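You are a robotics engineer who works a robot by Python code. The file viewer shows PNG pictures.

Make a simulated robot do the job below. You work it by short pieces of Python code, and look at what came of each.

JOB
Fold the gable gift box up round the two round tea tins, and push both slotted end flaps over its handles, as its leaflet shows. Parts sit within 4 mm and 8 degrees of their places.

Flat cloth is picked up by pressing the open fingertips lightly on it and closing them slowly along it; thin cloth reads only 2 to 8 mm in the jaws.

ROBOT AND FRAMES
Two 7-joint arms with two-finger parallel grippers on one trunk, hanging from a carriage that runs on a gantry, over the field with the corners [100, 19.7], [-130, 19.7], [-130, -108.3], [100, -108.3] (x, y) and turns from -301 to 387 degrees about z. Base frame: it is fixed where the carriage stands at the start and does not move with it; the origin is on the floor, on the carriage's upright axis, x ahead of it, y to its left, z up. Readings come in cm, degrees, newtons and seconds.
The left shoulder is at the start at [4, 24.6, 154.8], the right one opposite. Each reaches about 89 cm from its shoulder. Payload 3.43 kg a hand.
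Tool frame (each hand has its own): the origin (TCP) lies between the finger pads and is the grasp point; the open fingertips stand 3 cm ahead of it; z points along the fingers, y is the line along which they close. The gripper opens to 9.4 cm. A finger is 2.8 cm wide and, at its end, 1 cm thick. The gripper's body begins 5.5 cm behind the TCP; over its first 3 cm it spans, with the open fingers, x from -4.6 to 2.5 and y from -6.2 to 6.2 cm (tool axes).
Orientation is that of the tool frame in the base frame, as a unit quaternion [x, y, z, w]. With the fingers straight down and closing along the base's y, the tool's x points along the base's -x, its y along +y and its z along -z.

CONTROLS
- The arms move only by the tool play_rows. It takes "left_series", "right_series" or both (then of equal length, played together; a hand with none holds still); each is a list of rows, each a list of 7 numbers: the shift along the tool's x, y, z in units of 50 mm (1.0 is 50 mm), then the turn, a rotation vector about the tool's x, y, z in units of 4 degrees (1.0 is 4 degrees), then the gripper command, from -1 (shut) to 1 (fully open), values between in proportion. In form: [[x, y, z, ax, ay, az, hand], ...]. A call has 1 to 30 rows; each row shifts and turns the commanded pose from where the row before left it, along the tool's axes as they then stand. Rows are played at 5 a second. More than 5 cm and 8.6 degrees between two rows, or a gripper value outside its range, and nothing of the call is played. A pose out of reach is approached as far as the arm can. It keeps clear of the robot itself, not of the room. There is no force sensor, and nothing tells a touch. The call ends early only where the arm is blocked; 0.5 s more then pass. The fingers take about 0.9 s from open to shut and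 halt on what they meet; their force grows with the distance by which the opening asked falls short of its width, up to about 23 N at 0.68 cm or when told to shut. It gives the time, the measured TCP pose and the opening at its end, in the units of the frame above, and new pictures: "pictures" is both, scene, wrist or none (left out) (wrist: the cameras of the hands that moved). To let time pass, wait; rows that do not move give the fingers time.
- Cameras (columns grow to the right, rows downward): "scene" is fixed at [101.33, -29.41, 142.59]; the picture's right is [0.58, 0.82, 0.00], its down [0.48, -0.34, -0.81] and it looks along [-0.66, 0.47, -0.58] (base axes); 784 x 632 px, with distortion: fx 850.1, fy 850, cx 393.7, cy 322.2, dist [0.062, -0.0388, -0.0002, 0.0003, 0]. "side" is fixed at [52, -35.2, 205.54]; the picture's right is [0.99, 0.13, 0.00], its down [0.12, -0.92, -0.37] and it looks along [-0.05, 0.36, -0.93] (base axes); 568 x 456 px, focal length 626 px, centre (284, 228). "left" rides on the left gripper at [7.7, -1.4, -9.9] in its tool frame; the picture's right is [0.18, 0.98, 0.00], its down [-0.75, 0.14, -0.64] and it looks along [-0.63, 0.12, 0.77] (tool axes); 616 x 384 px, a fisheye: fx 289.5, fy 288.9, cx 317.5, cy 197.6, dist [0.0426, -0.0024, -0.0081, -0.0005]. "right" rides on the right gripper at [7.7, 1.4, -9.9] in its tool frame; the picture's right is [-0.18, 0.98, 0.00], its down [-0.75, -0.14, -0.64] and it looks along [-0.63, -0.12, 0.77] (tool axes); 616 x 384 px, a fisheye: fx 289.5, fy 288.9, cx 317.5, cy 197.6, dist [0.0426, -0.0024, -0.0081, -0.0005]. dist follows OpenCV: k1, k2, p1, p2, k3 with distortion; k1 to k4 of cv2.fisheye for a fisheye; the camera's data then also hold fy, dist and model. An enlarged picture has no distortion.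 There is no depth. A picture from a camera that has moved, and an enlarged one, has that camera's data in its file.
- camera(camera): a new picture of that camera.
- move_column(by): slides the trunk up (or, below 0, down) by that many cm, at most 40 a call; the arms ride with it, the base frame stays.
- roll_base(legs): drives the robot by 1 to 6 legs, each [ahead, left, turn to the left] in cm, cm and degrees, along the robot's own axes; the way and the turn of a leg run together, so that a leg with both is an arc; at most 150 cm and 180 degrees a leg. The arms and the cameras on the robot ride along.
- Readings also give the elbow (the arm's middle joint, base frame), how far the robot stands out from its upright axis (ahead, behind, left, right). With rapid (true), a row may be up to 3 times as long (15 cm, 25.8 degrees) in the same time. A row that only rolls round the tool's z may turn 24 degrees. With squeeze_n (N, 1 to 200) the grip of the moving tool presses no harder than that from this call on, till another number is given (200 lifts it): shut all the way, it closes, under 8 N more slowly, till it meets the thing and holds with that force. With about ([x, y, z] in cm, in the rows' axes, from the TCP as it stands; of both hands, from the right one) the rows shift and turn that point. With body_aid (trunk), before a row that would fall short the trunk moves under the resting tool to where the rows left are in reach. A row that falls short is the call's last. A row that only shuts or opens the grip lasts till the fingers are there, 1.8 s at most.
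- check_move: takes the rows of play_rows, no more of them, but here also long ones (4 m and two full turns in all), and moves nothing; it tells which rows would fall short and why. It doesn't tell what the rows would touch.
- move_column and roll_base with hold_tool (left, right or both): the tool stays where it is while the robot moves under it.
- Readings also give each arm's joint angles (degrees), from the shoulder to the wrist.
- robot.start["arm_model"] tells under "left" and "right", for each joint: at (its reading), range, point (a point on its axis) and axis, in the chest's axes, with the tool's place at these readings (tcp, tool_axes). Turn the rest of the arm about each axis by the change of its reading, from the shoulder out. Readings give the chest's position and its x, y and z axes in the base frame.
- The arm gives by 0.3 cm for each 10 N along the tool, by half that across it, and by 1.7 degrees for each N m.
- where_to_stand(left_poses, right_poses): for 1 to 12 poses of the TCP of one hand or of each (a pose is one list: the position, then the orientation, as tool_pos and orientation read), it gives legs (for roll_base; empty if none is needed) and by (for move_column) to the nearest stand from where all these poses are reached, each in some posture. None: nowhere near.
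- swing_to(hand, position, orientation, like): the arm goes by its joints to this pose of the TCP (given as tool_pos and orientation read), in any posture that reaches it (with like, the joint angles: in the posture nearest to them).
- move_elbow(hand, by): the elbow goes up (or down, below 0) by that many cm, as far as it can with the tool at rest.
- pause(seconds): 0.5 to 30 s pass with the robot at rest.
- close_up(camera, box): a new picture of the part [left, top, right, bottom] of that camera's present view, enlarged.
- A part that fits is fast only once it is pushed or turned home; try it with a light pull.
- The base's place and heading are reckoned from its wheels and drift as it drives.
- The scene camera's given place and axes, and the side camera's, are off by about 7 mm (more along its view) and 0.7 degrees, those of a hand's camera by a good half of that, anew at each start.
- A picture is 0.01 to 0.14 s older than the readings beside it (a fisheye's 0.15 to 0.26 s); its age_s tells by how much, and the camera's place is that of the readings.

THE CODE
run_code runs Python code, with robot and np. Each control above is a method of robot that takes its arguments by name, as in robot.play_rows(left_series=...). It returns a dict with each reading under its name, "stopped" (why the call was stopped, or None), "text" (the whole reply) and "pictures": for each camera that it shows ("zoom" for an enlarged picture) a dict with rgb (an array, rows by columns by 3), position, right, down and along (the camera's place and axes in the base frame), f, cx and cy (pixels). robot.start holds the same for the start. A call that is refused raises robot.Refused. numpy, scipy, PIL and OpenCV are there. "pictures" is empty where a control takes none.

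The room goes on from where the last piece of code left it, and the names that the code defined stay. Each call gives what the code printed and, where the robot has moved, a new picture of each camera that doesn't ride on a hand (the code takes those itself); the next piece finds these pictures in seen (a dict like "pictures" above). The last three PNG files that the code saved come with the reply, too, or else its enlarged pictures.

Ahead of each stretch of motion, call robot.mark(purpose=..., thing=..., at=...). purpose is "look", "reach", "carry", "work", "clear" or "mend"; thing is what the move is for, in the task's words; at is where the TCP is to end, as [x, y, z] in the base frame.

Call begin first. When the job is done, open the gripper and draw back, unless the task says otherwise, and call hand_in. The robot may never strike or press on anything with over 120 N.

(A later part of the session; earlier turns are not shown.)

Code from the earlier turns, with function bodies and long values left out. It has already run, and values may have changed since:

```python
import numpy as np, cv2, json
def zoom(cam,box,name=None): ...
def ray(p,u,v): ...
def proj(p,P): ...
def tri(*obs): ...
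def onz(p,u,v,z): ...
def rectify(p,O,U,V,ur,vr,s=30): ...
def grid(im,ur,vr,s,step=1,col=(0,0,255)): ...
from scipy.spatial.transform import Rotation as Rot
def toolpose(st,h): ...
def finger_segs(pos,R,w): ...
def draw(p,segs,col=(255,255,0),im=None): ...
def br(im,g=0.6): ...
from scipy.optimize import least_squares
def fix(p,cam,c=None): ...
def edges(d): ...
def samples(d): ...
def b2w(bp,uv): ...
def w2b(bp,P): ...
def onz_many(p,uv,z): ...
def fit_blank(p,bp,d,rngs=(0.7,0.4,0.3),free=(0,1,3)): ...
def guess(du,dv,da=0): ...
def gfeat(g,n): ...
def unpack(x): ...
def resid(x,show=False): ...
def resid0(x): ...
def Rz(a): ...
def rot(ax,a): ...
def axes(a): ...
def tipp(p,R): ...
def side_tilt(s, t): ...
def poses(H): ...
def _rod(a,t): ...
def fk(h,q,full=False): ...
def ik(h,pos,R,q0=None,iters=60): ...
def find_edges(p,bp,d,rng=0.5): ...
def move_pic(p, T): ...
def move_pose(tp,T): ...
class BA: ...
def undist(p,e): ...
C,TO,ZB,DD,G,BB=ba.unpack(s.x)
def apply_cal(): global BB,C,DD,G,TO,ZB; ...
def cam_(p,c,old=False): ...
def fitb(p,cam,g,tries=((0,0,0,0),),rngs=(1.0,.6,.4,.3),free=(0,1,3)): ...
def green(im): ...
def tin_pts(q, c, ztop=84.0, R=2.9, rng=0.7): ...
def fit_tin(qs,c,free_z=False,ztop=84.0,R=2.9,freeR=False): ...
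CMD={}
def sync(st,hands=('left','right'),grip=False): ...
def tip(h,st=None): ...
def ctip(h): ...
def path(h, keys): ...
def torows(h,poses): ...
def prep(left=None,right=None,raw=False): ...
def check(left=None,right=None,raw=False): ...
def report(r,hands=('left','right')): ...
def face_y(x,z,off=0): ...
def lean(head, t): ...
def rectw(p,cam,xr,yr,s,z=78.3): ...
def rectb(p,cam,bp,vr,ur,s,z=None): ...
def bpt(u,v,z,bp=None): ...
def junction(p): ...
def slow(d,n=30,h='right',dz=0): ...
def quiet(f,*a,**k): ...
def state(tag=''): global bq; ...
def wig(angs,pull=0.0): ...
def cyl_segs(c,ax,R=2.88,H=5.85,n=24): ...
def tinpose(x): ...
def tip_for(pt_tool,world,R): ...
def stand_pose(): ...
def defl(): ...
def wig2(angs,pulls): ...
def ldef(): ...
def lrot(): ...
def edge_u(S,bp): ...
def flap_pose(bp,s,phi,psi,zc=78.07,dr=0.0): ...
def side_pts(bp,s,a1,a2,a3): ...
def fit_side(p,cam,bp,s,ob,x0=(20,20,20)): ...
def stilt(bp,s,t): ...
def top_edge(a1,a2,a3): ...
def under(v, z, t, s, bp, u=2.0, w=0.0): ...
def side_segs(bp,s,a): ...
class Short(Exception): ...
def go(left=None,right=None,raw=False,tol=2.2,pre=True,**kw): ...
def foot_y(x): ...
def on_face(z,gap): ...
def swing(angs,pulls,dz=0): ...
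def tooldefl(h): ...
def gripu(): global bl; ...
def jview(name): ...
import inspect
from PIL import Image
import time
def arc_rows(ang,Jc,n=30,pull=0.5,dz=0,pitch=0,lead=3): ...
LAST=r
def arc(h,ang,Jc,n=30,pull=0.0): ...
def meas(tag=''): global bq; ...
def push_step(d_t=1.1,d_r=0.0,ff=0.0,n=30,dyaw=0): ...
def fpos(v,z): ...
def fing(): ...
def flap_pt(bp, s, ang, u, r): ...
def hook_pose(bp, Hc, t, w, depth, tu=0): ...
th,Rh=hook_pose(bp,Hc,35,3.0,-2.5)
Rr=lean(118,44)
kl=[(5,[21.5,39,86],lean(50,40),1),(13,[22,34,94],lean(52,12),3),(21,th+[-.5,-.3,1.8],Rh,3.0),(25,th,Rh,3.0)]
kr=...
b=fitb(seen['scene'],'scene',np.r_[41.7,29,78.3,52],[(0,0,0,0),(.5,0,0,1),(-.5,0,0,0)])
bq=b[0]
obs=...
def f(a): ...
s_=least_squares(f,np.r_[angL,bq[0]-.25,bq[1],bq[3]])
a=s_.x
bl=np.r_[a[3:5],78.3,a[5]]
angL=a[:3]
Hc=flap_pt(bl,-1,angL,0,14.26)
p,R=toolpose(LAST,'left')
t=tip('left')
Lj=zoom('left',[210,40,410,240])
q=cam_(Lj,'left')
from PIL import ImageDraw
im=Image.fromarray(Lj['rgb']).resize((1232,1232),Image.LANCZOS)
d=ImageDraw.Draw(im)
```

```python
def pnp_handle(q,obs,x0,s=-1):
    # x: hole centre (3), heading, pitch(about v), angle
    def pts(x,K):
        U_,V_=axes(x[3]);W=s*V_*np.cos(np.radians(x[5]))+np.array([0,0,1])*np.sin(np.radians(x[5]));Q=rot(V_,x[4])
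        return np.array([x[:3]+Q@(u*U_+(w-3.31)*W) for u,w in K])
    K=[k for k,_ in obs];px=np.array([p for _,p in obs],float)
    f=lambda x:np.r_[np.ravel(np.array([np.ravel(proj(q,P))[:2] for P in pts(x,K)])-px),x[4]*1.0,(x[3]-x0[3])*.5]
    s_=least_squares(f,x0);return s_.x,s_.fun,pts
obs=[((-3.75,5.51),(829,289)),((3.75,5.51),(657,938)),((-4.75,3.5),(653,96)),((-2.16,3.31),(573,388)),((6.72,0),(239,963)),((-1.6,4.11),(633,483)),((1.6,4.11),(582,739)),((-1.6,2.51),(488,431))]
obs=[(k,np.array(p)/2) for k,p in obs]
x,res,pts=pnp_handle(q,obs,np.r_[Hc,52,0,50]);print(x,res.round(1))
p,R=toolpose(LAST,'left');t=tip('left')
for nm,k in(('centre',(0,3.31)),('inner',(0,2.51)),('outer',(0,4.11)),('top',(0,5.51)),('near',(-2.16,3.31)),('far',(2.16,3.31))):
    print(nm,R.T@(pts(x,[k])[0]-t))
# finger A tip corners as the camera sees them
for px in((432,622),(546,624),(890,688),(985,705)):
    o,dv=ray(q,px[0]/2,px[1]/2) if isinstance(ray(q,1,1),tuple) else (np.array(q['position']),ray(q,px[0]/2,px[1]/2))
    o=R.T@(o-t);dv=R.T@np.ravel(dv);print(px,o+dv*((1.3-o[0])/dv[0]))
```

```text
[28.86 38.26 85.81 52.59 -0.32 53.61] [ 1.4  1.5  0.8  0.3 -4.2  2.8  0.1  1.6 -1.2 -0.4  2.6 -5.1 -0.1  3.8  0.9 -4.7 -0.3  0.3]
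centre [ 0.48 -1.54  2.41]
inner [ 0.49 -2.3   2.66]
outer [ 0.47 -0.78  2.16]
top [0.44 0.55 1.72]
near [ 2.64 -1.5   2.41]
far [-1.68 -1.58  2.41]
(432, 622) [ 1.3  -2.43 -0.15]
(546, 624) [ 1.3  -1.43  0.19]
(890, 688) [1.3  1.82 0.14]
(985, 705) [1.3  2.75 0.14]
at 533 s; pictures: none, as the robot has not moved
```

```python
import cv2
robot.mark(purpose="mend",thing="leaflet stand, held to the wall while the blank is freed",at=[49.4,41.9,83.6])
sync(LAST,['right'])
go(right=[(8,tip('right')+[0.1,.9,-.2],None,0)])
print(tooldefl('right'))
def track(P0,P1,obs):
    g0=cv2.cvtColor(P0['rgb'],cv2.COLOR_RGB2GRAY);g1=cv2.cvtColor(P1['rgb'],cv2.COLOR_RGB2GRAY);out=[]
    for k,p in obs:
        x,y=int(round(p[0])),int(round(p[1]));h=14;m=40
        T=g0[y-h:y+h+1,x-h:x+h+1];x0,y0=max(0,x-h-m),max(0,y-h-m);I=g1[y0:y+h+m+1,x0:x+h+m+1]
        r=cv2.matchTemplate(I,T,cv2.TM_CCOEFF_NORMED);_,mx,_,l=cv2.minMaxLoc(r)
        out.append((k,p+np.array([x0+l[0]+h-x,y0+l[1]+h-y]),mx))
    return out
L0=Lj;obs0=obs;x0_=x.copy()
Lj=zoom('left',[210,40,410,240],'a_left.png');tr=track(L0,Lj,obs0)
for (k,p,m),(k0,p0) in zip(tr,obs0): print(k,p-p0,round(m,2))
```

```text
t 534.5 stopped None chest [22.76, -7.31, 144.9]
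right tip [48.66 42.8  81.6 ] err [-0.22 -0.86  0.11] rot err [-0.16  0.56  0.95] w 0.0 q [29.2, 10.6, -48.5, 48.0, -29.1, -8.7, 17.0]
(array([ 0.39,  0.6 , -0.54]), array([-1.07, -0.13, -0.28]))
(-3.75, 5.51) [ 6. 12.] 0.9
(3.75, 5.51) [ 8. -1.] 0.84
(-4.75, 3.5) [ 8. 14.] 0.92
(-2.16, 3.31) [4. 8.] 0.91
(6.72, 0) [3. 4.] 0.67
(-1.6, 4.11) [5. 7.] 0.9
(1.6, 4.11) [7. 7.] 0.84
(-1.6, 2.51) [ 8. 10.] 0.69
at 535 s; pictures: scene, side, a_left.png
```

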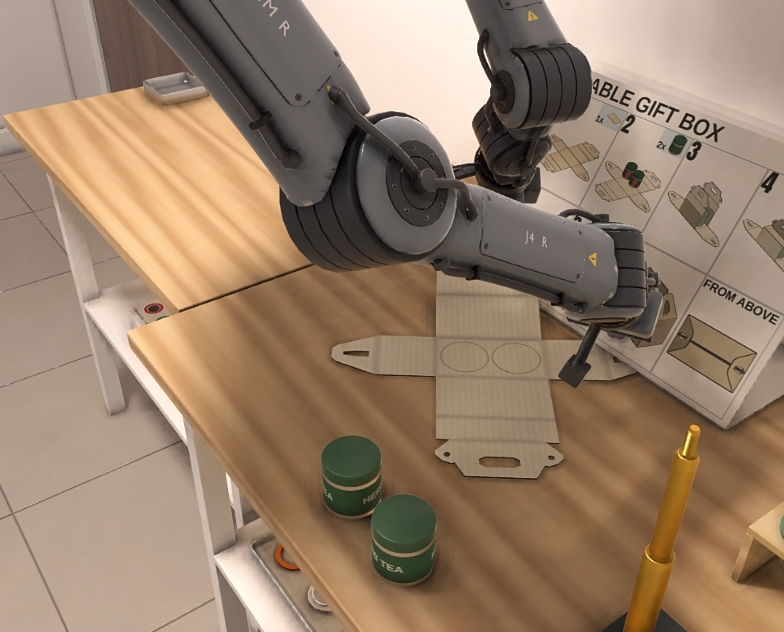

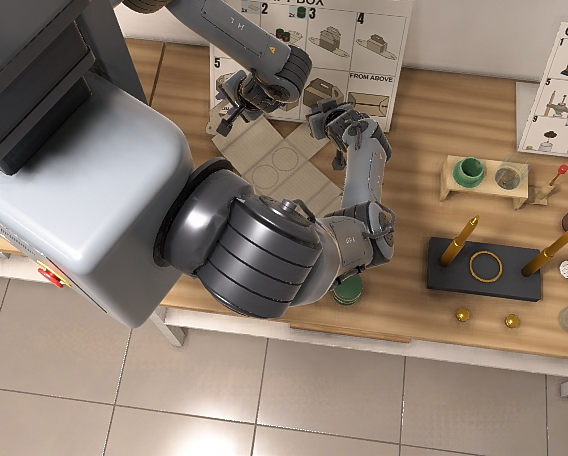

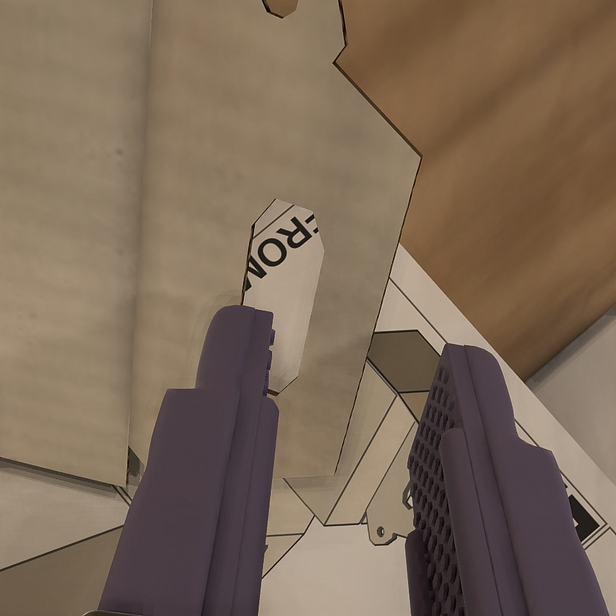

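```python
q=cam_(Lj,'left');x,res,pts=pnp_handle(q,[(k,p) for k,p,m in tr],x0_);print(x,res.round(1))
sync(LAST,['left']);p,R=toolpose(LAST,'left');t=tip('left')
c=R.T@(x[:3]-t);print(c)
dl=np.array([c[0],c[1]+1.93,0])
robot.mark(purpose="mend",thing="left handle of the wedged blank",at=(p+R@(dl+[0,0,c[2]+1.6])).round(1).tolist())
go(left=[(4,t+R@(dl+[0,0,c[2]-.9]),R,3.0),(11,t+R@(dl+[0,0,c[2]+1.6]),R,3.0)])
Lj=zoom('left',[210,40,410,240],'a_left.png')
```

```text
[28.82 38.35 85.64 53.12 -1.11 50.16] [ 2.   0.3 -0.9  1.  -5.3  2.6  2.5  3.5 -0.4  0.2  4.2 -3.7 -0.8  0.9 -1.1 -4.9 -1.1  0.3]
[ 0.27 -1.45  2.49]
t 537.3 stopped None chest [22.76, -7.3, 144.89]
left tip [26.74 39.8  85.48] err [-0.07 -0.03  0.04] rot err [0. 0. 0.] w 2.96 q [67.5, -4.8, -131.8, 58.9, -77.5, -16.8, 157.6]
at 537 s; pictures: scene, side, a_left.png
```

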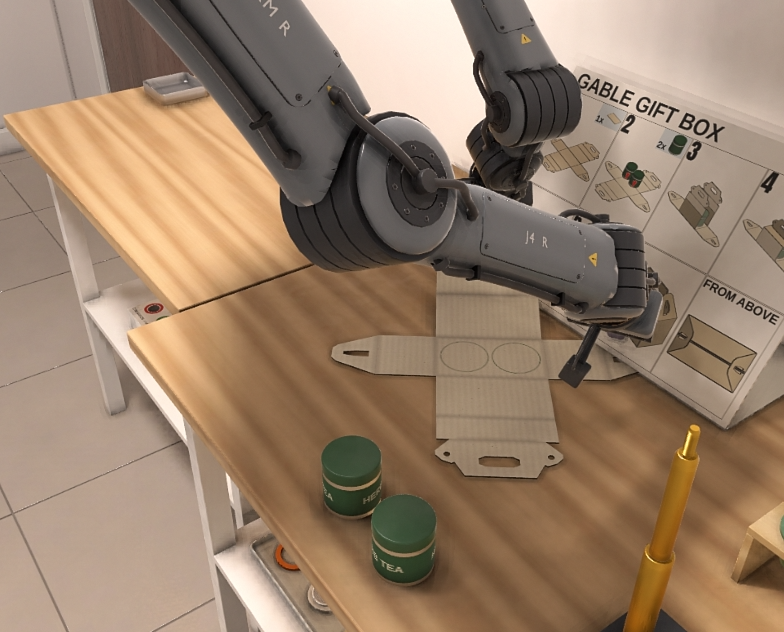

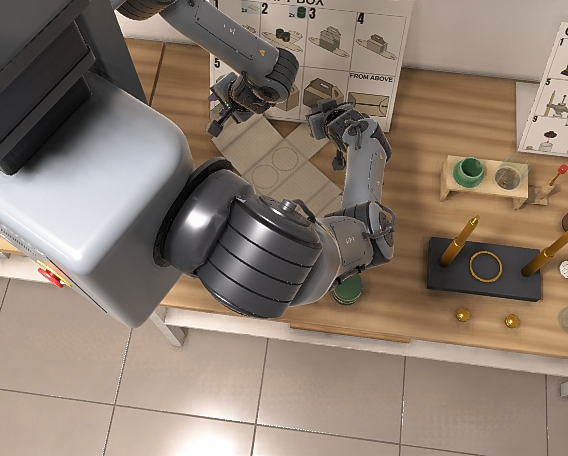

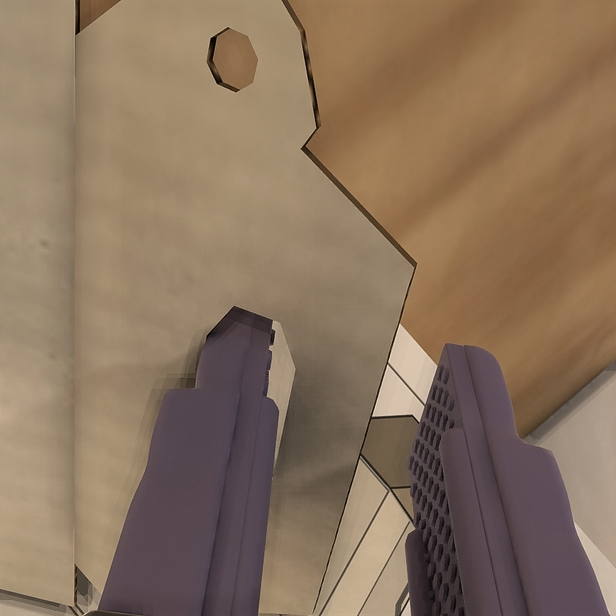

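```python
q=cam_(Lj,'left')
obs=[((-3.75,5.51),(416,264)),((-4.75,3.5),(303,148)),((-5.52,2.3),(232,59)),((-2.16,3.31),(255,313)),((-1.75,4.11),(296,369)),((3.75,5.51),(312,617))]
x,res,pts=pnp_handle(q,[(k,np.array(p,float)) for k,p in obs],x);print(x,res.round(1))
p,R=toolpose(LAST,'left');t=tip('left')
for nm,k in(('centre',(0,3.31)),('inner',(0,2.51)),('outer',(0,4.11)),('top',(0,5.51)),('near',(-2.16,3.31)),('far',(2.16,3.31))):
    print(nm,R.T@(pts(x,[k])[0]-t))
b=fitb(seen['scene'],'scene',np.r_[41.4,28.9,78.3,52],[(0,0,0,0),(.5,0,0,1),(-.5,0,0,0)]);bq=b[0];print(bq,len(b[1]),b[2])
```

```text
[28.88 38.06 85.68 51.19 -0.05 54.38] [  2.7   4.3  -2.    1.2  -3.3   0.7   2.2   3.    3.1 -12.3  -2.5   2.7  -0.1  -1. ]
centre [ 0.12 -2.13 -1.75]
inner [ 0.14 -2.89 -1.49]
outer [ 0.1  -1.38 -2.01]
top [ 0.06 -0.05 -2.47]
near [ 2.28 -2.06 -1.71]
far [-2.04 -2.21 -1.79]
[41.18 28.96 78.3  52.02] 154 0.032547428670525846
at 537 s; pictures: none, as the robot has not moved
```

```python
BT=np.array([0.1,0,-2.2])  # bar centre from the fingertip centre, tool axes
def bar(h='left'): 
    p,R=toolpose(LAST,h);return tip(h)+R@BT
def barpose(bp,u,v,z,t,tu=0):
    R=rot(axes(bp[3])[1],tu)@stilt(bp,-1,t);return bpt(u,v,78.15+z,bp)-R@BT,R
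bp=bq-[.25,0,0,0]
# whole path for reach
ks=[];Jb=bpt(16,0,0,bp)
for i,(hd,v,z,t) in enumerate([(52,-17.3,7.6,32),(60,-18.2,5.8,24),(70,-19,3.6,16),(80,-19.4,2.9,12)]):
    b2=np.r_[(Jb-16*axes(hd)[0])[:2],78.3,hd];P,R2=barpose(b2,-1,v,z,t);ks.append((3*i+3,P,R2,1.0));print(P)
for i in range(4): ks.append((15+3*i,P-[8*(i+1),0,0],R2,1.0))
check(left=ks)
robot.mark(purpose="mend",thing="left handle of the wedged blank",at=[27,36,86])
p,R=toolpose(LAST,'left');t=tip('left')
P1,R1=barpose(bp,-.25,-17.2,7.7,32);P2,_=barpose(bp,-1.6,-17.2,7.7,32)
go(left=[(5,t+R@[0,-.8,0],R,1.2),(8,t+R@[0,-.8,0],R,0.4),(16,P1,R1,0.4),(22,P1,R1,.4),(30,P2,R1,0.4)],right=[(8,ctip('right'),None,0),(18,ctip('right')+[0.1,.45,-.1],None,0)])
def st(tag='',pic=True):
    global bq
    S=zoom('scene',[310,250,760,560],'a_scene.png' if pic else None)
    b=fitb(S,'scene',np.r_[bq[:2],78.3,bq[3]],[(0,0,0,0),(.6,-.5,0,2.5),(-.6,0,0,0)]);bq=b[0];bp=bq-[.25,0,0,0];U_,V_=axes(bq[3]);e=ctip('left')-tip('left')
    print(tag,'t',LAST['time'],'blank',bq[[0,1,3]],len(b[1]),round(b[2],3),'tip',bpt(19.69,0,0)[:2],'bar uv',w2b(bp,bar())[0],'z',round(bar()[2]-78.15,2),'defl uvz',np.array([e@U_,e@V_,e[2]]),'w',LAST['left_gripper_width'],'| R',tip('right'),ctip('right')-tip('right'))
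    return S
S=st();Lj=zoom('left',[170,40,470,280],'a_left.png')
```

```text
[25.82 39.63 83.88]
[25.79 36.49 81.94]
[26.57 32.4  79.64]
[28.28 28.38 78.9 ]
left_series 24 max step 3.3 turn 4.5
every row is in reach
t 547.2 stopped None chest [22.87, -7.29, 144.98]
left tip [26.44 39.6  83.96] err [ 0.88  0.49 -0.02] rot err [ 0.69 -0.89  0.64] w 1.31 q [66.4, -0.2, -129.0, 62.4, -74.2, -21.2, 155.7]
right tip [48.65 42.88 81.53] err [-0.3  -1.22  0.14] rot err [-0.14  0.87  1.55] w 0.0 q [29.6, 10.1, -48.7, 46.5, -29.5, -7.6, 16.6]
 t 547.2 blank [41.16 28.95 52.94] 164 0.034 tip [53.03 44.66] bar uv [ -0.37 -16.81] z 7.68 defl uvz [-0.95 -0.42  0.03] w 1.31 | R [48.65 42.88 81.53] [ 0.38  1.25 -0.15]
at 549 s; pictures: scene, side, a_scene.png, a_left.png
```

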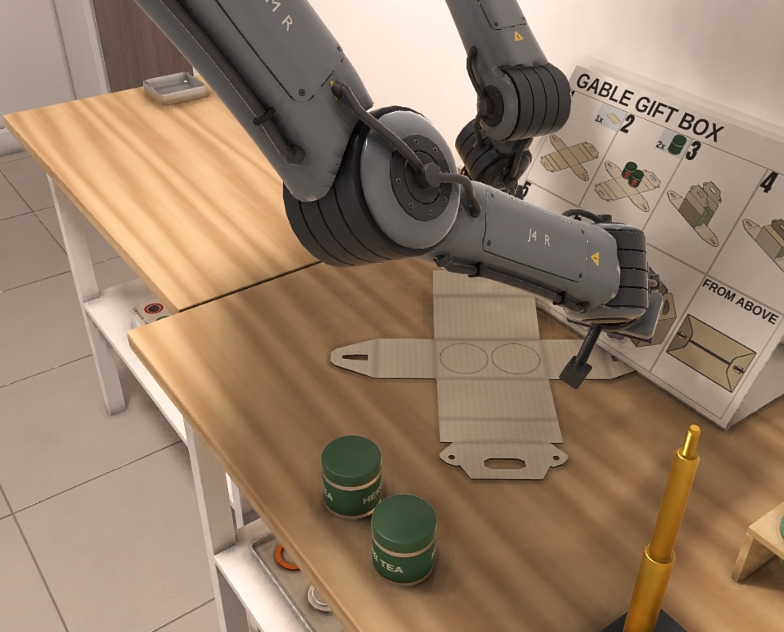

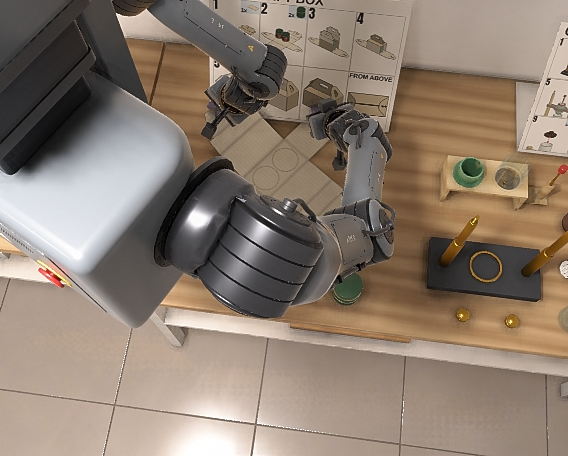

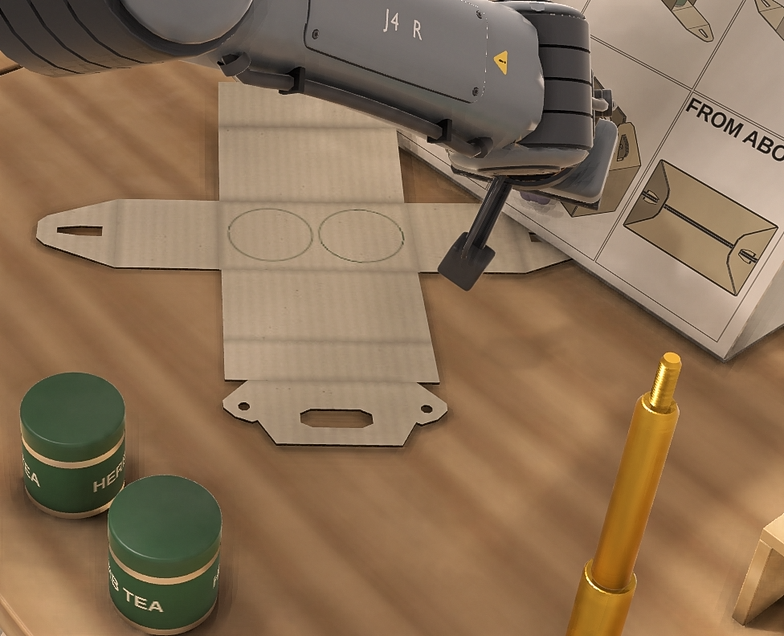

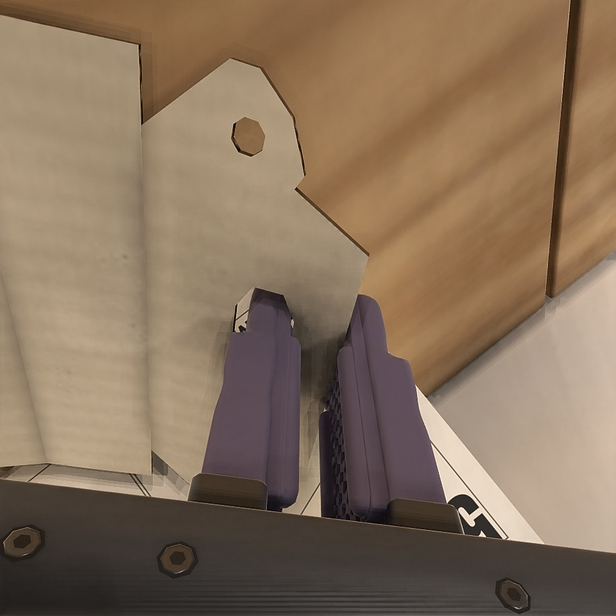

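```python
def rot_step(du=1.4,dh=1.5,n=30,chord=14.85,pic=True):
    bp=bq-[.25,0,0,0];h1=bp[3]+dh;Jb=bpt(16,0,0,bp);b2=np.r_[(Jb-16*axes(h1)[0])[:2],78.3,h1]
    z=np.interp(h1,[53,60,70,78],[7.4,5.8,3.6,2.9]);t=np.interp(h1,[53,60,70,80],[31,24,16,13]);v=-(3.87+np.sqrt(chord**2-z**2))
    u0=w2b(bp,bar())[0][0]
    P1,R1=barpose(b2,u0-du,v,z,t)
    sync_err=ctip('left')-tip('left');c0=ctip('left');p,R0,w=CMD['left'];out=[]
    rv=Rot.from_matrix(R1@R0.T).as_rotvec()
    for i in range(n):
        s=(i+1)/n;Rn=Rot.from_rotvec(rv*s).as_matrix()@R0;out.append((c0+(P1-c0)*s-3*Rn[:,2],Rn,w))
    quiet(go,left=out,raw=True,tol=2.6);return st(pic=pic)
robot.mark(purpose="mend",thing="left handle of the wedged blank",at=[27,34,85])
for i in range(3):
    h0=bq[3];S=rot_step(1.3,1.5 if i==0 else np.clip(dh_+.5,1,4));dh_=bq[3]-h0
```

```text
t 555.2 blank [42.05 28.33 57.43] 161 0.047 tip [52.65 44.92] bar uv [ -0.67 -17.42] z 7.02 defl uvz [-0.11 -0.22  0.04] w 1.46 | R [48.6  42.87 81.5 ] [ 0.43  1.27 -0.12]
 t 563.1 blank [43.25 27.78 63.23] 158 0.036 tip [52.12 45.37] bar uv [ -0.75 -17.9 ] z 5.71 defl uvz [-0.84 -0.01 -0.24] w 1.43 | R [48.68 42.69 81.46] [ 0.35  1.44 -0.07]
 t 571.3 blank [44.78 27.22 70.17] 103 0.058 tip [51.46 45.74] bar uv [ -0.74 -18.36] z 4.27 defl uvz [-0.47 -0.35 -0.06] w 1.55 | R [48.65 42.7  81.46] [ 0.39  1.44 -0.08]
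at 571 s; pictures: scene, side, a_scene.png
```

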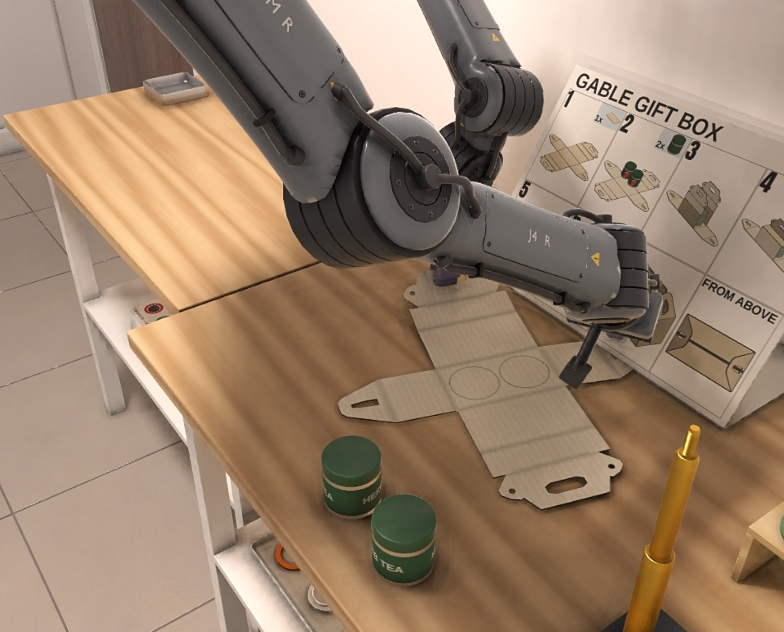

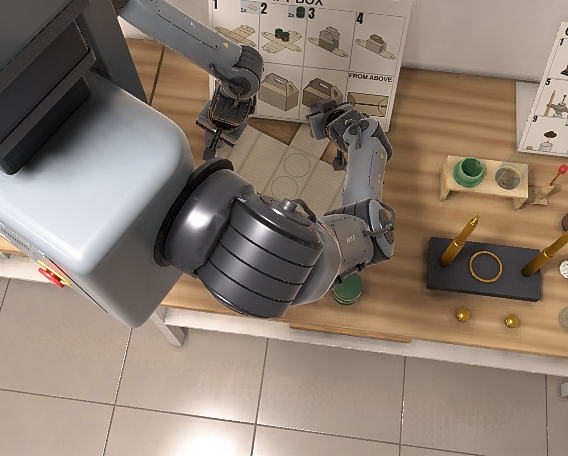

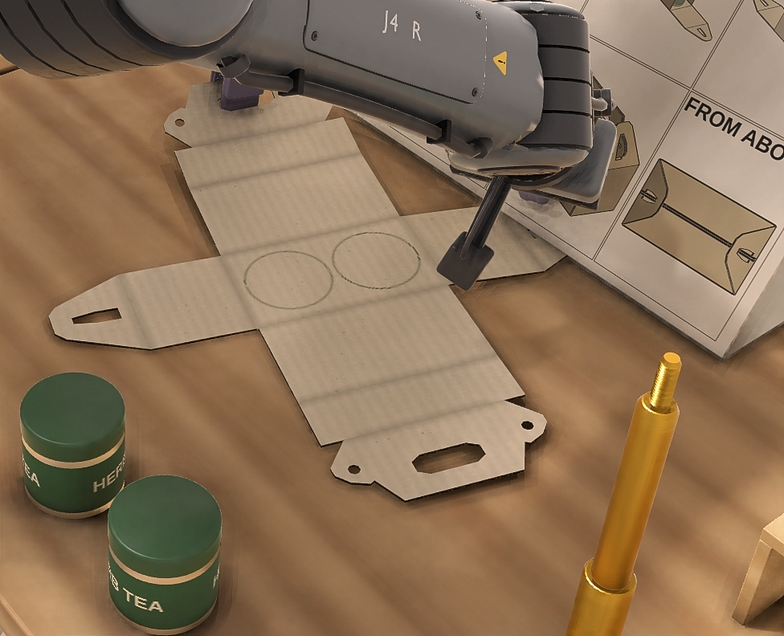

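```python
robot.mark(purpose="mend",thing="left handle of the wedged blank",at=[28.5,28.5,82])
S=rot_step(1.3,5);S=rot_step(1.3,4)
Lj=zoom('left',[170,40,470,280],'a_left.png')
Rj=zoom('right',[130,0,530,280],'a_right.png')
report(LAST)
```

```text
t 577.7 blank [46.63 26.54 77.59] 109 0.054 tip [50.87 45.77] bar uv [ -0.73 -18.78] z 3.24 defl uvz [-0.42 -0.24 -0.1 ] w 1.53 | R [48.63 42.7  81.46] [ 0.41  1.44 -0.08]
 t 585.6 blank [48.32 26.18 84.27] 100 0.051 tip [50.29 45.77] bar uv [ -0.69 -18.91] z 3.17 defl uvz [-0.41 -0.2  -0.27] w 1.48 | R [48.64 42.8  81.55] [ 0.4   1.34 -0.17]
t 585.6 stopped None chest [22.91, -7.2, 144.9]
left tip [28.72 27.59 79.18] err [0.24 0.34 0.27] rot err [ 1.22 -0.16  1.34] w 1.48 q [52.3, 10.4, -107.0, 70.3, -68.8, -30.4, 174.0]
right tip [48.64 42.8  81.55] err [-0.31 -1.3   0.16] rot err [-0.25  0.88  1.64] w 0.0 q [29.5, 10.2, -48.7, 46.8, -29.8, -7.7, 16.7]
at 588 s; pictures: scene, side, a_scene.png, a_left.png, a_right.png
```

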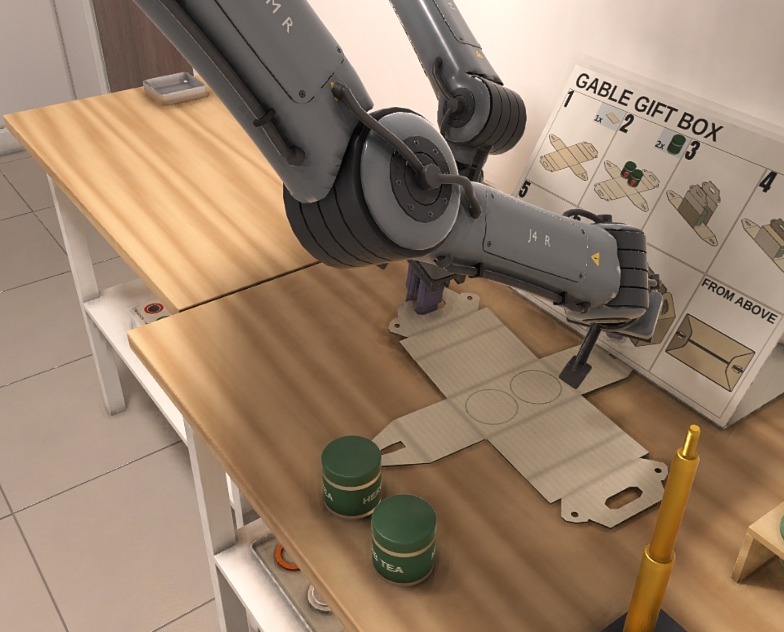

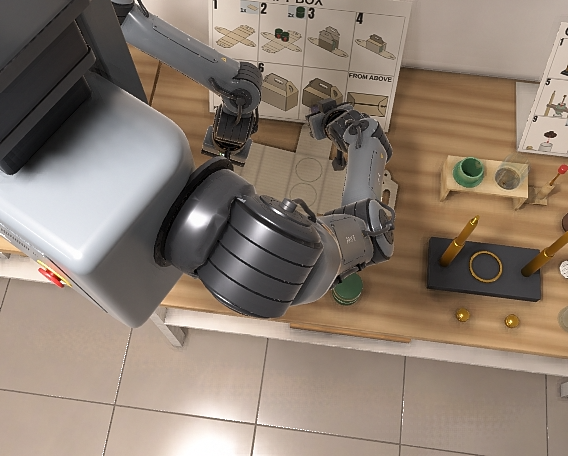

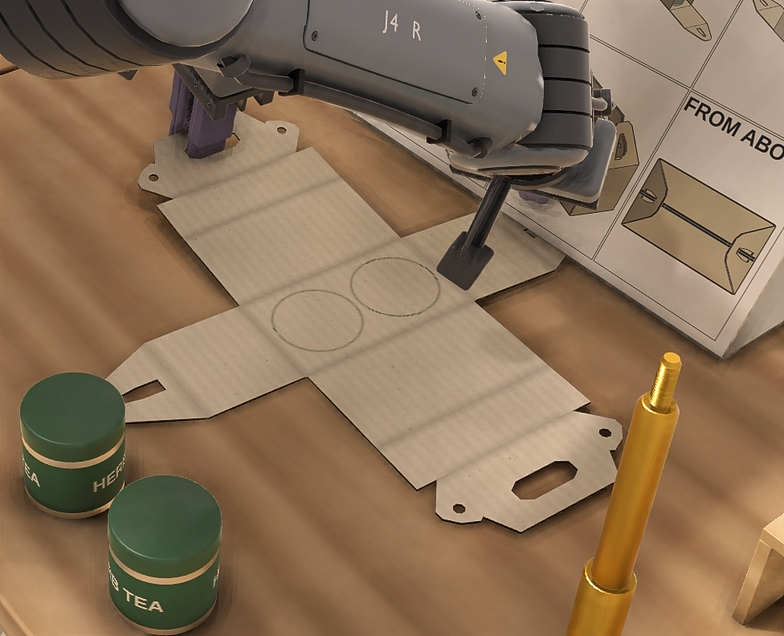

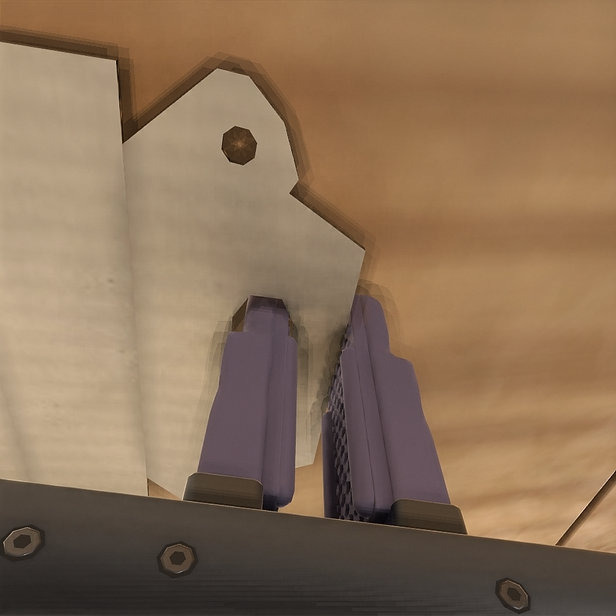

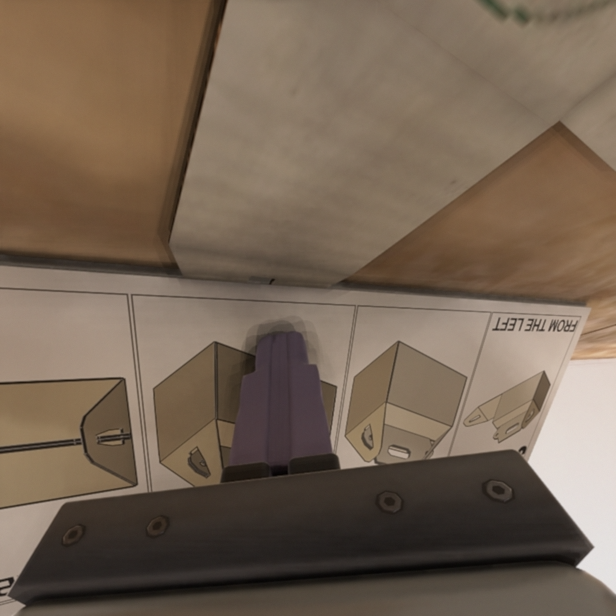

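```python
S0=S;qS=cam_(S0,'scene');C0=onz(qS,726,358,78.1)
def standc(S):
    tr=track(S0,S,[(0,np.array([726.,352.]))])[0];return (onz(qS,tr[1][0],tr[1][1]+6,78.1)-C0)[:2].round(2),round(tr[2],2)
def st2(box=[250,220,760,560],pic=True):
    global bq
    S=zoom('scene',[310,250,760,560],'a_scene.png' if pic else None)
    g=np.r_[(bar()+np.array([.25,0,0])+.7*axes(bq[3])[0]+19.1*axes(bq[3])[1])[:2],78.35,bq[3]]
    b=fitb(S,'scene',g,[(0,0,0,0),(.2,-.4,0,1.5),(-.2,.4,0,-1.5)]);bq=b[0];bp=bq-[.25,0,0,0];e=ctip('left')-tip('left')
    print('t',LAST['time'],'hd %.1f n%d'%(bq[3],len(b[1])),'tip',bpt(19.69,0,0)[:2],'bar',bar(),'uv',w2b(bp,bar())[0],'defl',e,'w',LAST['left_gripper_width'],'| R',tip('right'),'stand',standc(S))
    return S
def pull_step(d=1.5,ff=0.2,hd=84,n=30,zbar=81.1,tu=5,t=14,pic=True):
    e=ctip('left')-tip('left');dirn=(bar()-bpt(16.5,0,0,bq-[.25,0,0,0]))*[1,1,0];dirn/=np.linalg.norm(dirn)
    dd=d-e@dirn;tang=np.array([-dirn[1],dirn[0],0])   # CCW about the jam
    mv=dirn*dd+tang*np.clip(np.radians(hd-bq[3])*25*.5,-.6,.6);mv[2]=np.clip(zbar-bar()[2],-.3,.3)*.6
    p,R0,w=CMD['left'];c0=ctip('left');b2=np.r_[bq[:3],min(bq[3]-1,hd)];R1=rot(axes(b2[3])[1],-tu)@stilt(b2,-1,t)
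    rv=Rot.from_matrix(R1@R0.T).as_rotvec();rv*=min(1,np.radians(3)/np.linalg.norm(rv));out=[]
    for i in range(n):
        s=(i+1)/n;Rn=Rot.from_rotvec(rv*s).as_matrix()@R0
        out.append((c0+R0@BT+mv*min(1,(i+1)/10)+np.array([-ff*s,0,0])-Rn@BT-3*Rn[:,2],Rn,w))
    quiet(go,left=out,raw=True,tol=3.0);return st2(pic=pic)
b2=np.r_[bq[:3],83];print((rot(axes(83)[1],-5)@stilt(b2,-1,14))[:,2])
robot.mark(purpose="mend",thing="left handle of the wedged blank, drawn out along the stand's slit",at=[0,27.5,82])
t_=time.time()
for i in range(4): S=pull_step(1.2 if i==0 else 1.5)
print(time.time()-t_);report(LAST)
Lj=zoom('left',[170,40,470,280],'a_left.png')
```

```text
[-0.25 -0.05 -0.97]
t 594.3 hd 86.2 n109 tip [49.52 45.54] bar [29.07 27.32 81.22] uv [  0.16 -18.94] defl [-1.01 -0.75 -0.29] w 1.47 | R [48.59 42.8  81.55] stand (array([-0.04, -0.05]), 0.97)
t 601.9 hd 85.7 n99 tip [49.19 45.98] bar [28.64 27.54 81.2 ] uv [ -0.22 -18.86] defl [-1.28 -0.75 -0.34] w 1.4 | R [48.39 42.78 81.58] stand (array([-0.13, -0.03]), 0.97)
t 609.8 hd 84.9 n101 tip [48.95 46.  ] bar [28.   27.71 81.24] uv [ -0.36 -19.01] defl [-1.07 -0.62 -0.44] w 1.4 | R [48.34 42.81 81.47] stand (array([-0.23, -0.  ]), 0.98)
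t 617.9 hd 83.3 n99 tip [49.26 46.06] bar [27.59 27.77 81.31] uv [ -0.99 -19.13] defl [-1.21 -0.68 -0.59] w 1.4 | R [48.2  42.71 81.48] stand (array([-0.36, -0.03]), 0.98)
70.83019638061523
t 617.9 stopped None chest [22.94, -7.2, 144.99]
left tip [27.1  27.78 79.16] err [1.14 0.62 0.61] rot err [ 1.47 -1.36  1.22] w 1.4 q [51.7, 14.0, -104.5, 70.7, -69.2, -26.4, 171.3]
right tip [48.2  42.71 81.48] err [-0.72 -1.37  0.09] rot err [-0.41  1.12  2.31] w 0.0 q [29.7, 9.9, -48.9, 46.4, -30.3, -7.4, 16.5]
at 620 s; pictures: scene, side, a_scene.png, a_left.png
```

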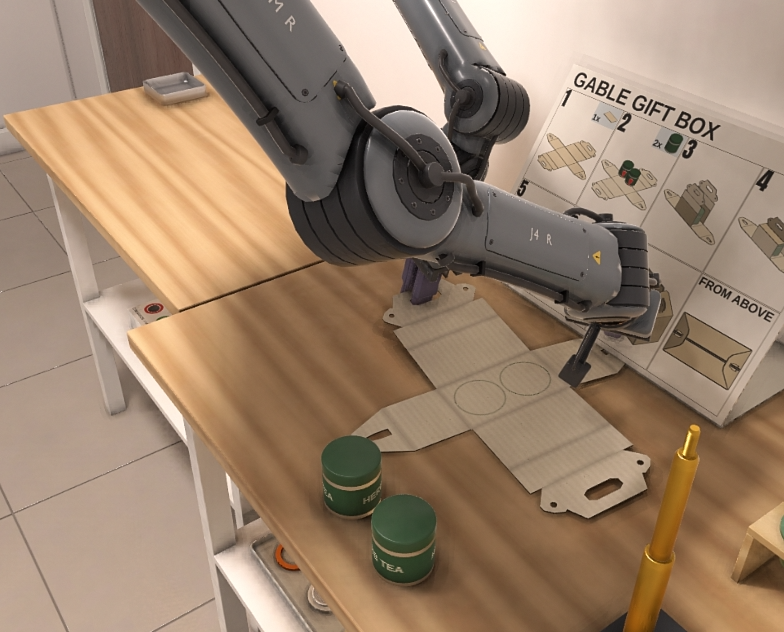

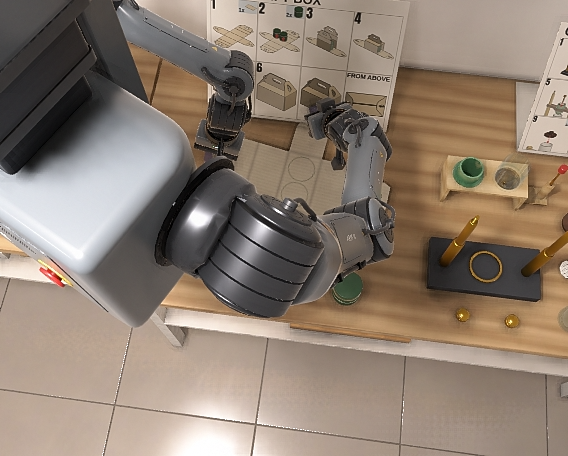

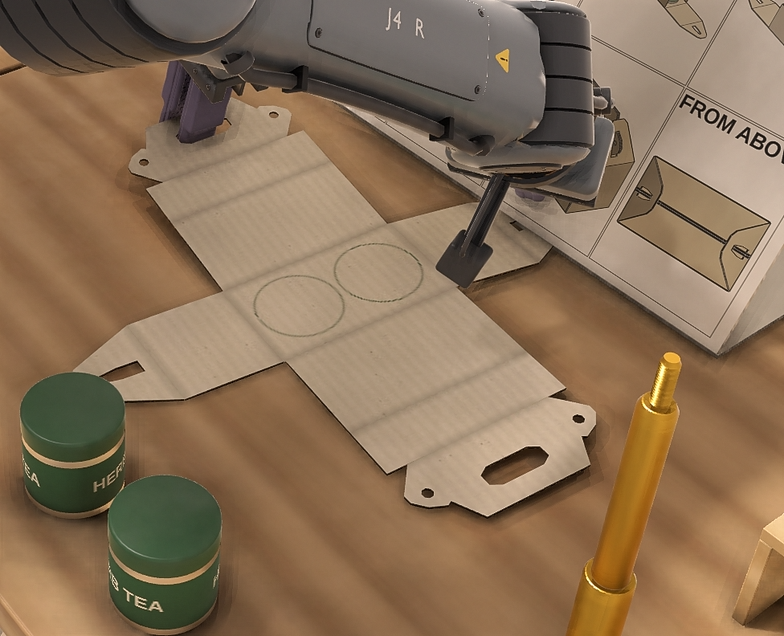

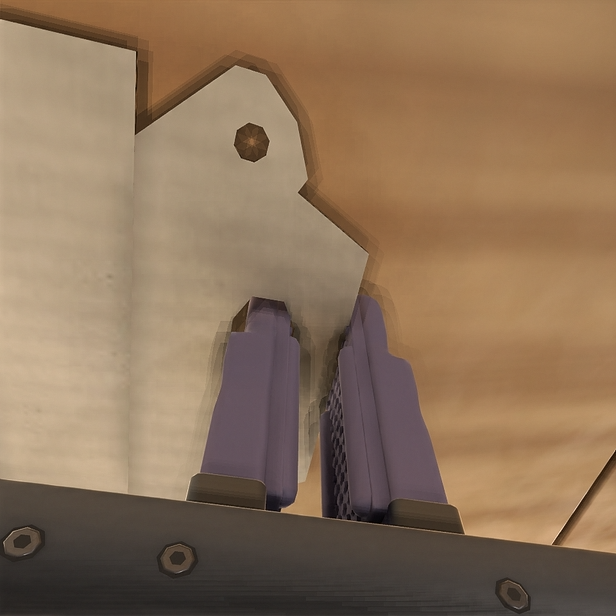

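```python
def pull_run(N,d=1.45,yB=27.6,ff=.15,zbar=81.2,every=6,tmax=400):
    t_=time.time();r0=tip('right');S=None
    for k in range(N):
        e=ctip('left')-tip('left');dirn=np.array([-.83,-.558,0]);B=bar()
        my=np.clip(yB-B[1],-.3,.3)*.7;dd=np.clip(d-e@dirn,-.5,.5)
        mv=np.array([(dd-my*0)/dirn[0],0,0])+my*np.array([-.67,1,0]);mv[2]=np.clip(zbar-B[2],-.3,.3)*.5
        p,R,w=CMD['left'];out=[(p+mv*min(1,(i+1)/12)+[-ff*(i+1)/30,0,0],R,w) for i in range(30)]
        quiet(go,left=out,raw=True,tol=2.6,pre=(k%6==0))
        e=ctip('left')-tip('left');w_=LAST['left_gripper_width'];v=(bar()-B)
        if k%every==every-1 or k==N-1: print('t',LAST['time'],'bar',bar(),'defl',e,'w',w_,'R',tip('right'),ctip('right')-tip('right'))
        if not(1.1<w_<2.3) or e@dirn<.6 or np.linalg.norm(tip('right')-r0)>1.2 or time.time()-t_>tmax:
            print('break',k,LAST['time'],bar(),e,w_,tip('right'));break
    print('wall',round(time.time()-t_))
def jam(name='a_rect.png'):
    S=zoom('scene',[310,250,760,560],'a_scene.png');print('stand',standc(S))
    xj=bar()[0]+21;Pj=np.ravel(proj(cam_(seen['scene'],'scene'),np.array([xj,41,78.5])))
    Z=zoom('scene',[int(Pj[0]-70),int(Pj[1]-50),int(Pj[0]+70),int(Pj[1]+50)]);x0=int(xj)-8
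    Image.fromarray(grid(rectify(cam_(Z,'scene'),[0,0,78.45],[1,0,0],[0,1,0],(x0,x0+16),(36,44),50),(x0,x0+16),(36,44),50)).save(name);return S
pull_run(12);S=jam()
```

```text
t 658.3 bar [26.15 27.44 81.06] defl [-1.42 -0.38 -0.29] w 1.44 R [47.9 42.8 81.5] [ 1.13  1.33 -0.12]
t 694.9 bar [25.23 27.43 81.24] defl [-1.48 -0.36 -0.4 ] w 1.43 R [47.89 42.81 81.44] [ 1.14  1.32 -0.06]
wall 122
stand (array([-0.73, -0.05]), 0.96)
at 695 s; pictures: scene, side, a_scene.png, a_rect.png
```

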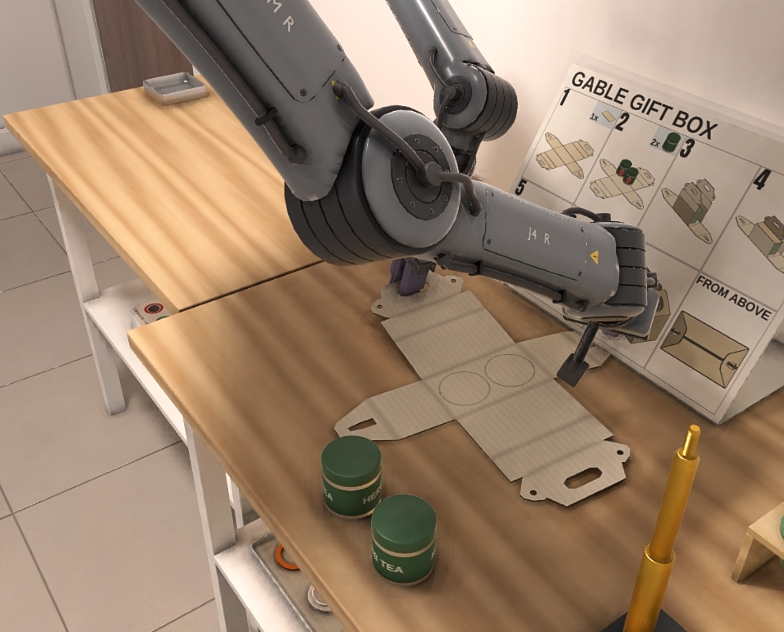

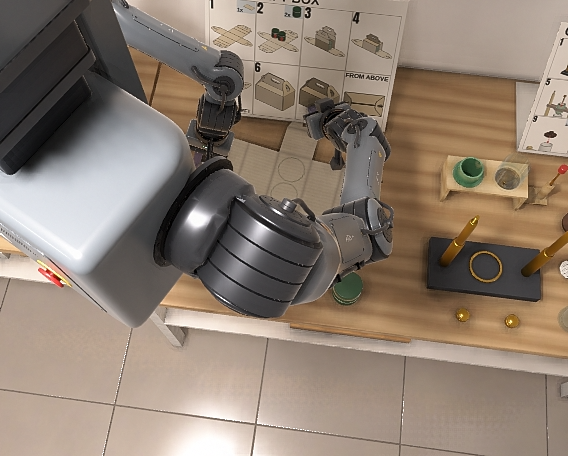

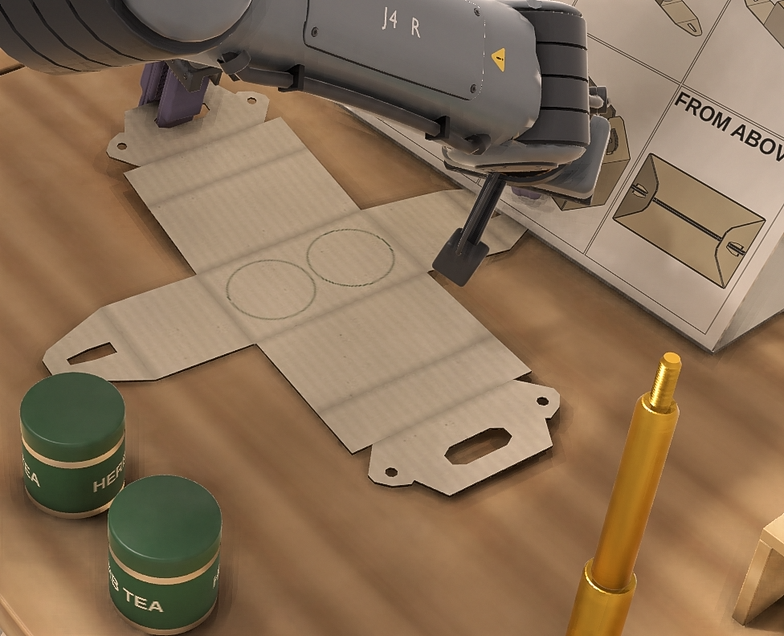

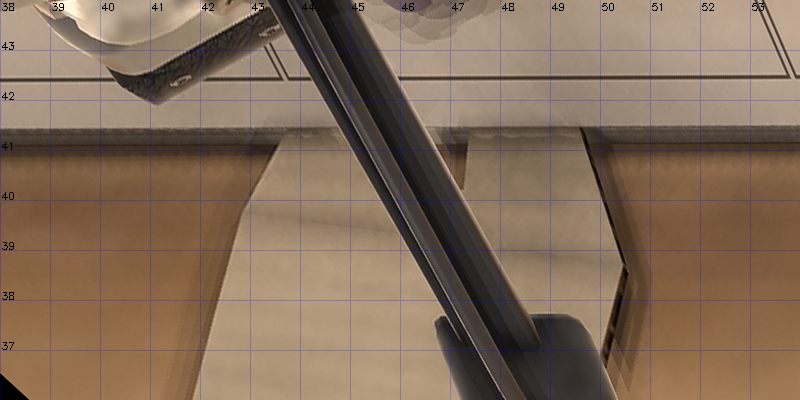

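```python
pull_run(24,every=8);S=jam()
Lj=zoom('left',[170,40,470,280],'a_left.png')
```

```text
t 746.2 bar [24.63 27.68 81.27] defl [-1.76 -0.1  -0.31] w 1.43 R [47.93 42.81 81.43] [ 1.11  1.33 -0.05]
t 795.2 bar [25.54 27.46 81.21] defl [-2.23  0.3  -0.12] w 1.4 R [48.04 42.78 81.51] [ 1.    1.35 -0.13]
Traceback (most recent call last):
  File "code111", line 2, in <module>
    pull_run(24,every=8);S=jam()
    ~~~~~~~~^^^^^^^^^^^^
  File "code110", line 9, in pull_run
    quiet(go,left=out,raw=True,tol=2.6,pre=(k%6==0))
    ~~~~~^^^^^^^^^^^^^^^^^^^^^^^^^^^^^^^^^^^^^^^^^^^
  File "code37", line 5, in quiet
    with contextlib.redirect_stdout(io.StringIO()): return f(*a,**k)
                                                           ~^^^^^^^^
  File "code66", line 12, in go
    print(r['text']);raise Short(str(bad))
                     ^^^^^^^^^^^^^^^^^^^^^
Short: ['left']
at 820 s; pictures: scene, side
```

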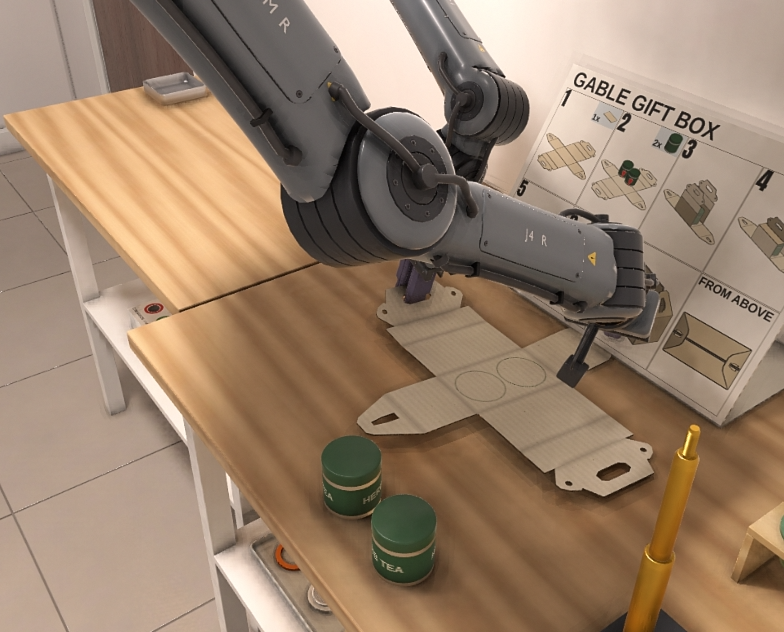

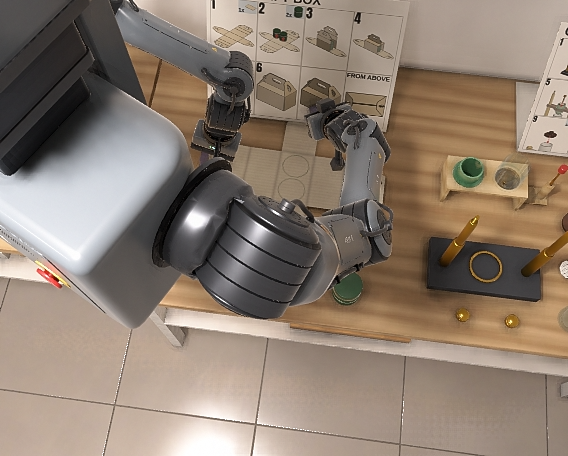

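```python
print(LAST['text']);report(LAST)
S=jam();Lj=zoom('left',[170,40,470,280],'a_left.png')
```

```text
time: 819.6
left_tool_pos: [26.83, 27.55, 82.02]
left_orientation: [-0.665, 0.735, 0.064, -0.117]
left_gripper_width: 1.39
left_joint angles: [51.5, 13.4, -104.1, 69.1, -71.0, -25.3, 170.4]
left_elbow: [9.91, 32.84, 123.41]
right_tool_pos: [49.28, 40.88, 83.65]
right_orientation: [0.797, -0.467, -0.333, -0.19]
right_gripper_width: 0.0
right_joint angles: [29.6, 10.1, -48.7, 46.6, -29.6, -7.6, 16.6]
right_elbow: [58.06, 0.12, 116.74]
left joints allow a turn about the tool's z of: [360.0, -20.0]
trunk travel left (down, up): [-68.3, 9.8]
robot x, y, heading: [22.91, -7.41, 63.0]
stands out: [57.8, 9.4, 37.4, 36.6]
chest position: [22.6, -7.38, 144.98]
chest axes: [[0.4548, 0.8906, -0.0032], [-0.8906, 0.4548, -0.0007], [0.0009, 0.0032, 1.0]]
t 819.6 stopped None chest [22.6, -7.38, 144.98]
left tip [26.06 27.37 79.13] err [ 2.55 -0.59  0.2 ] rot err [0.07 0.51 0.92] w 1.39 q [51.5, 13.4, -104.1, 69.1, -71.0, -25.3, 170.4]
right tip [48.22 42.72 81.53] err [-0.73 -1.39  0.13] rot err [0.04 1.05 1.41] w 0.0 q [29.6, 10.1, -48.7, 46.6, -29.6, -7.6, 16.6]
stand (array([-0.42,  0.05]), 0.96)
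at 823 s; pictures: a_scene.png, a_rect.png, a_left.png
```

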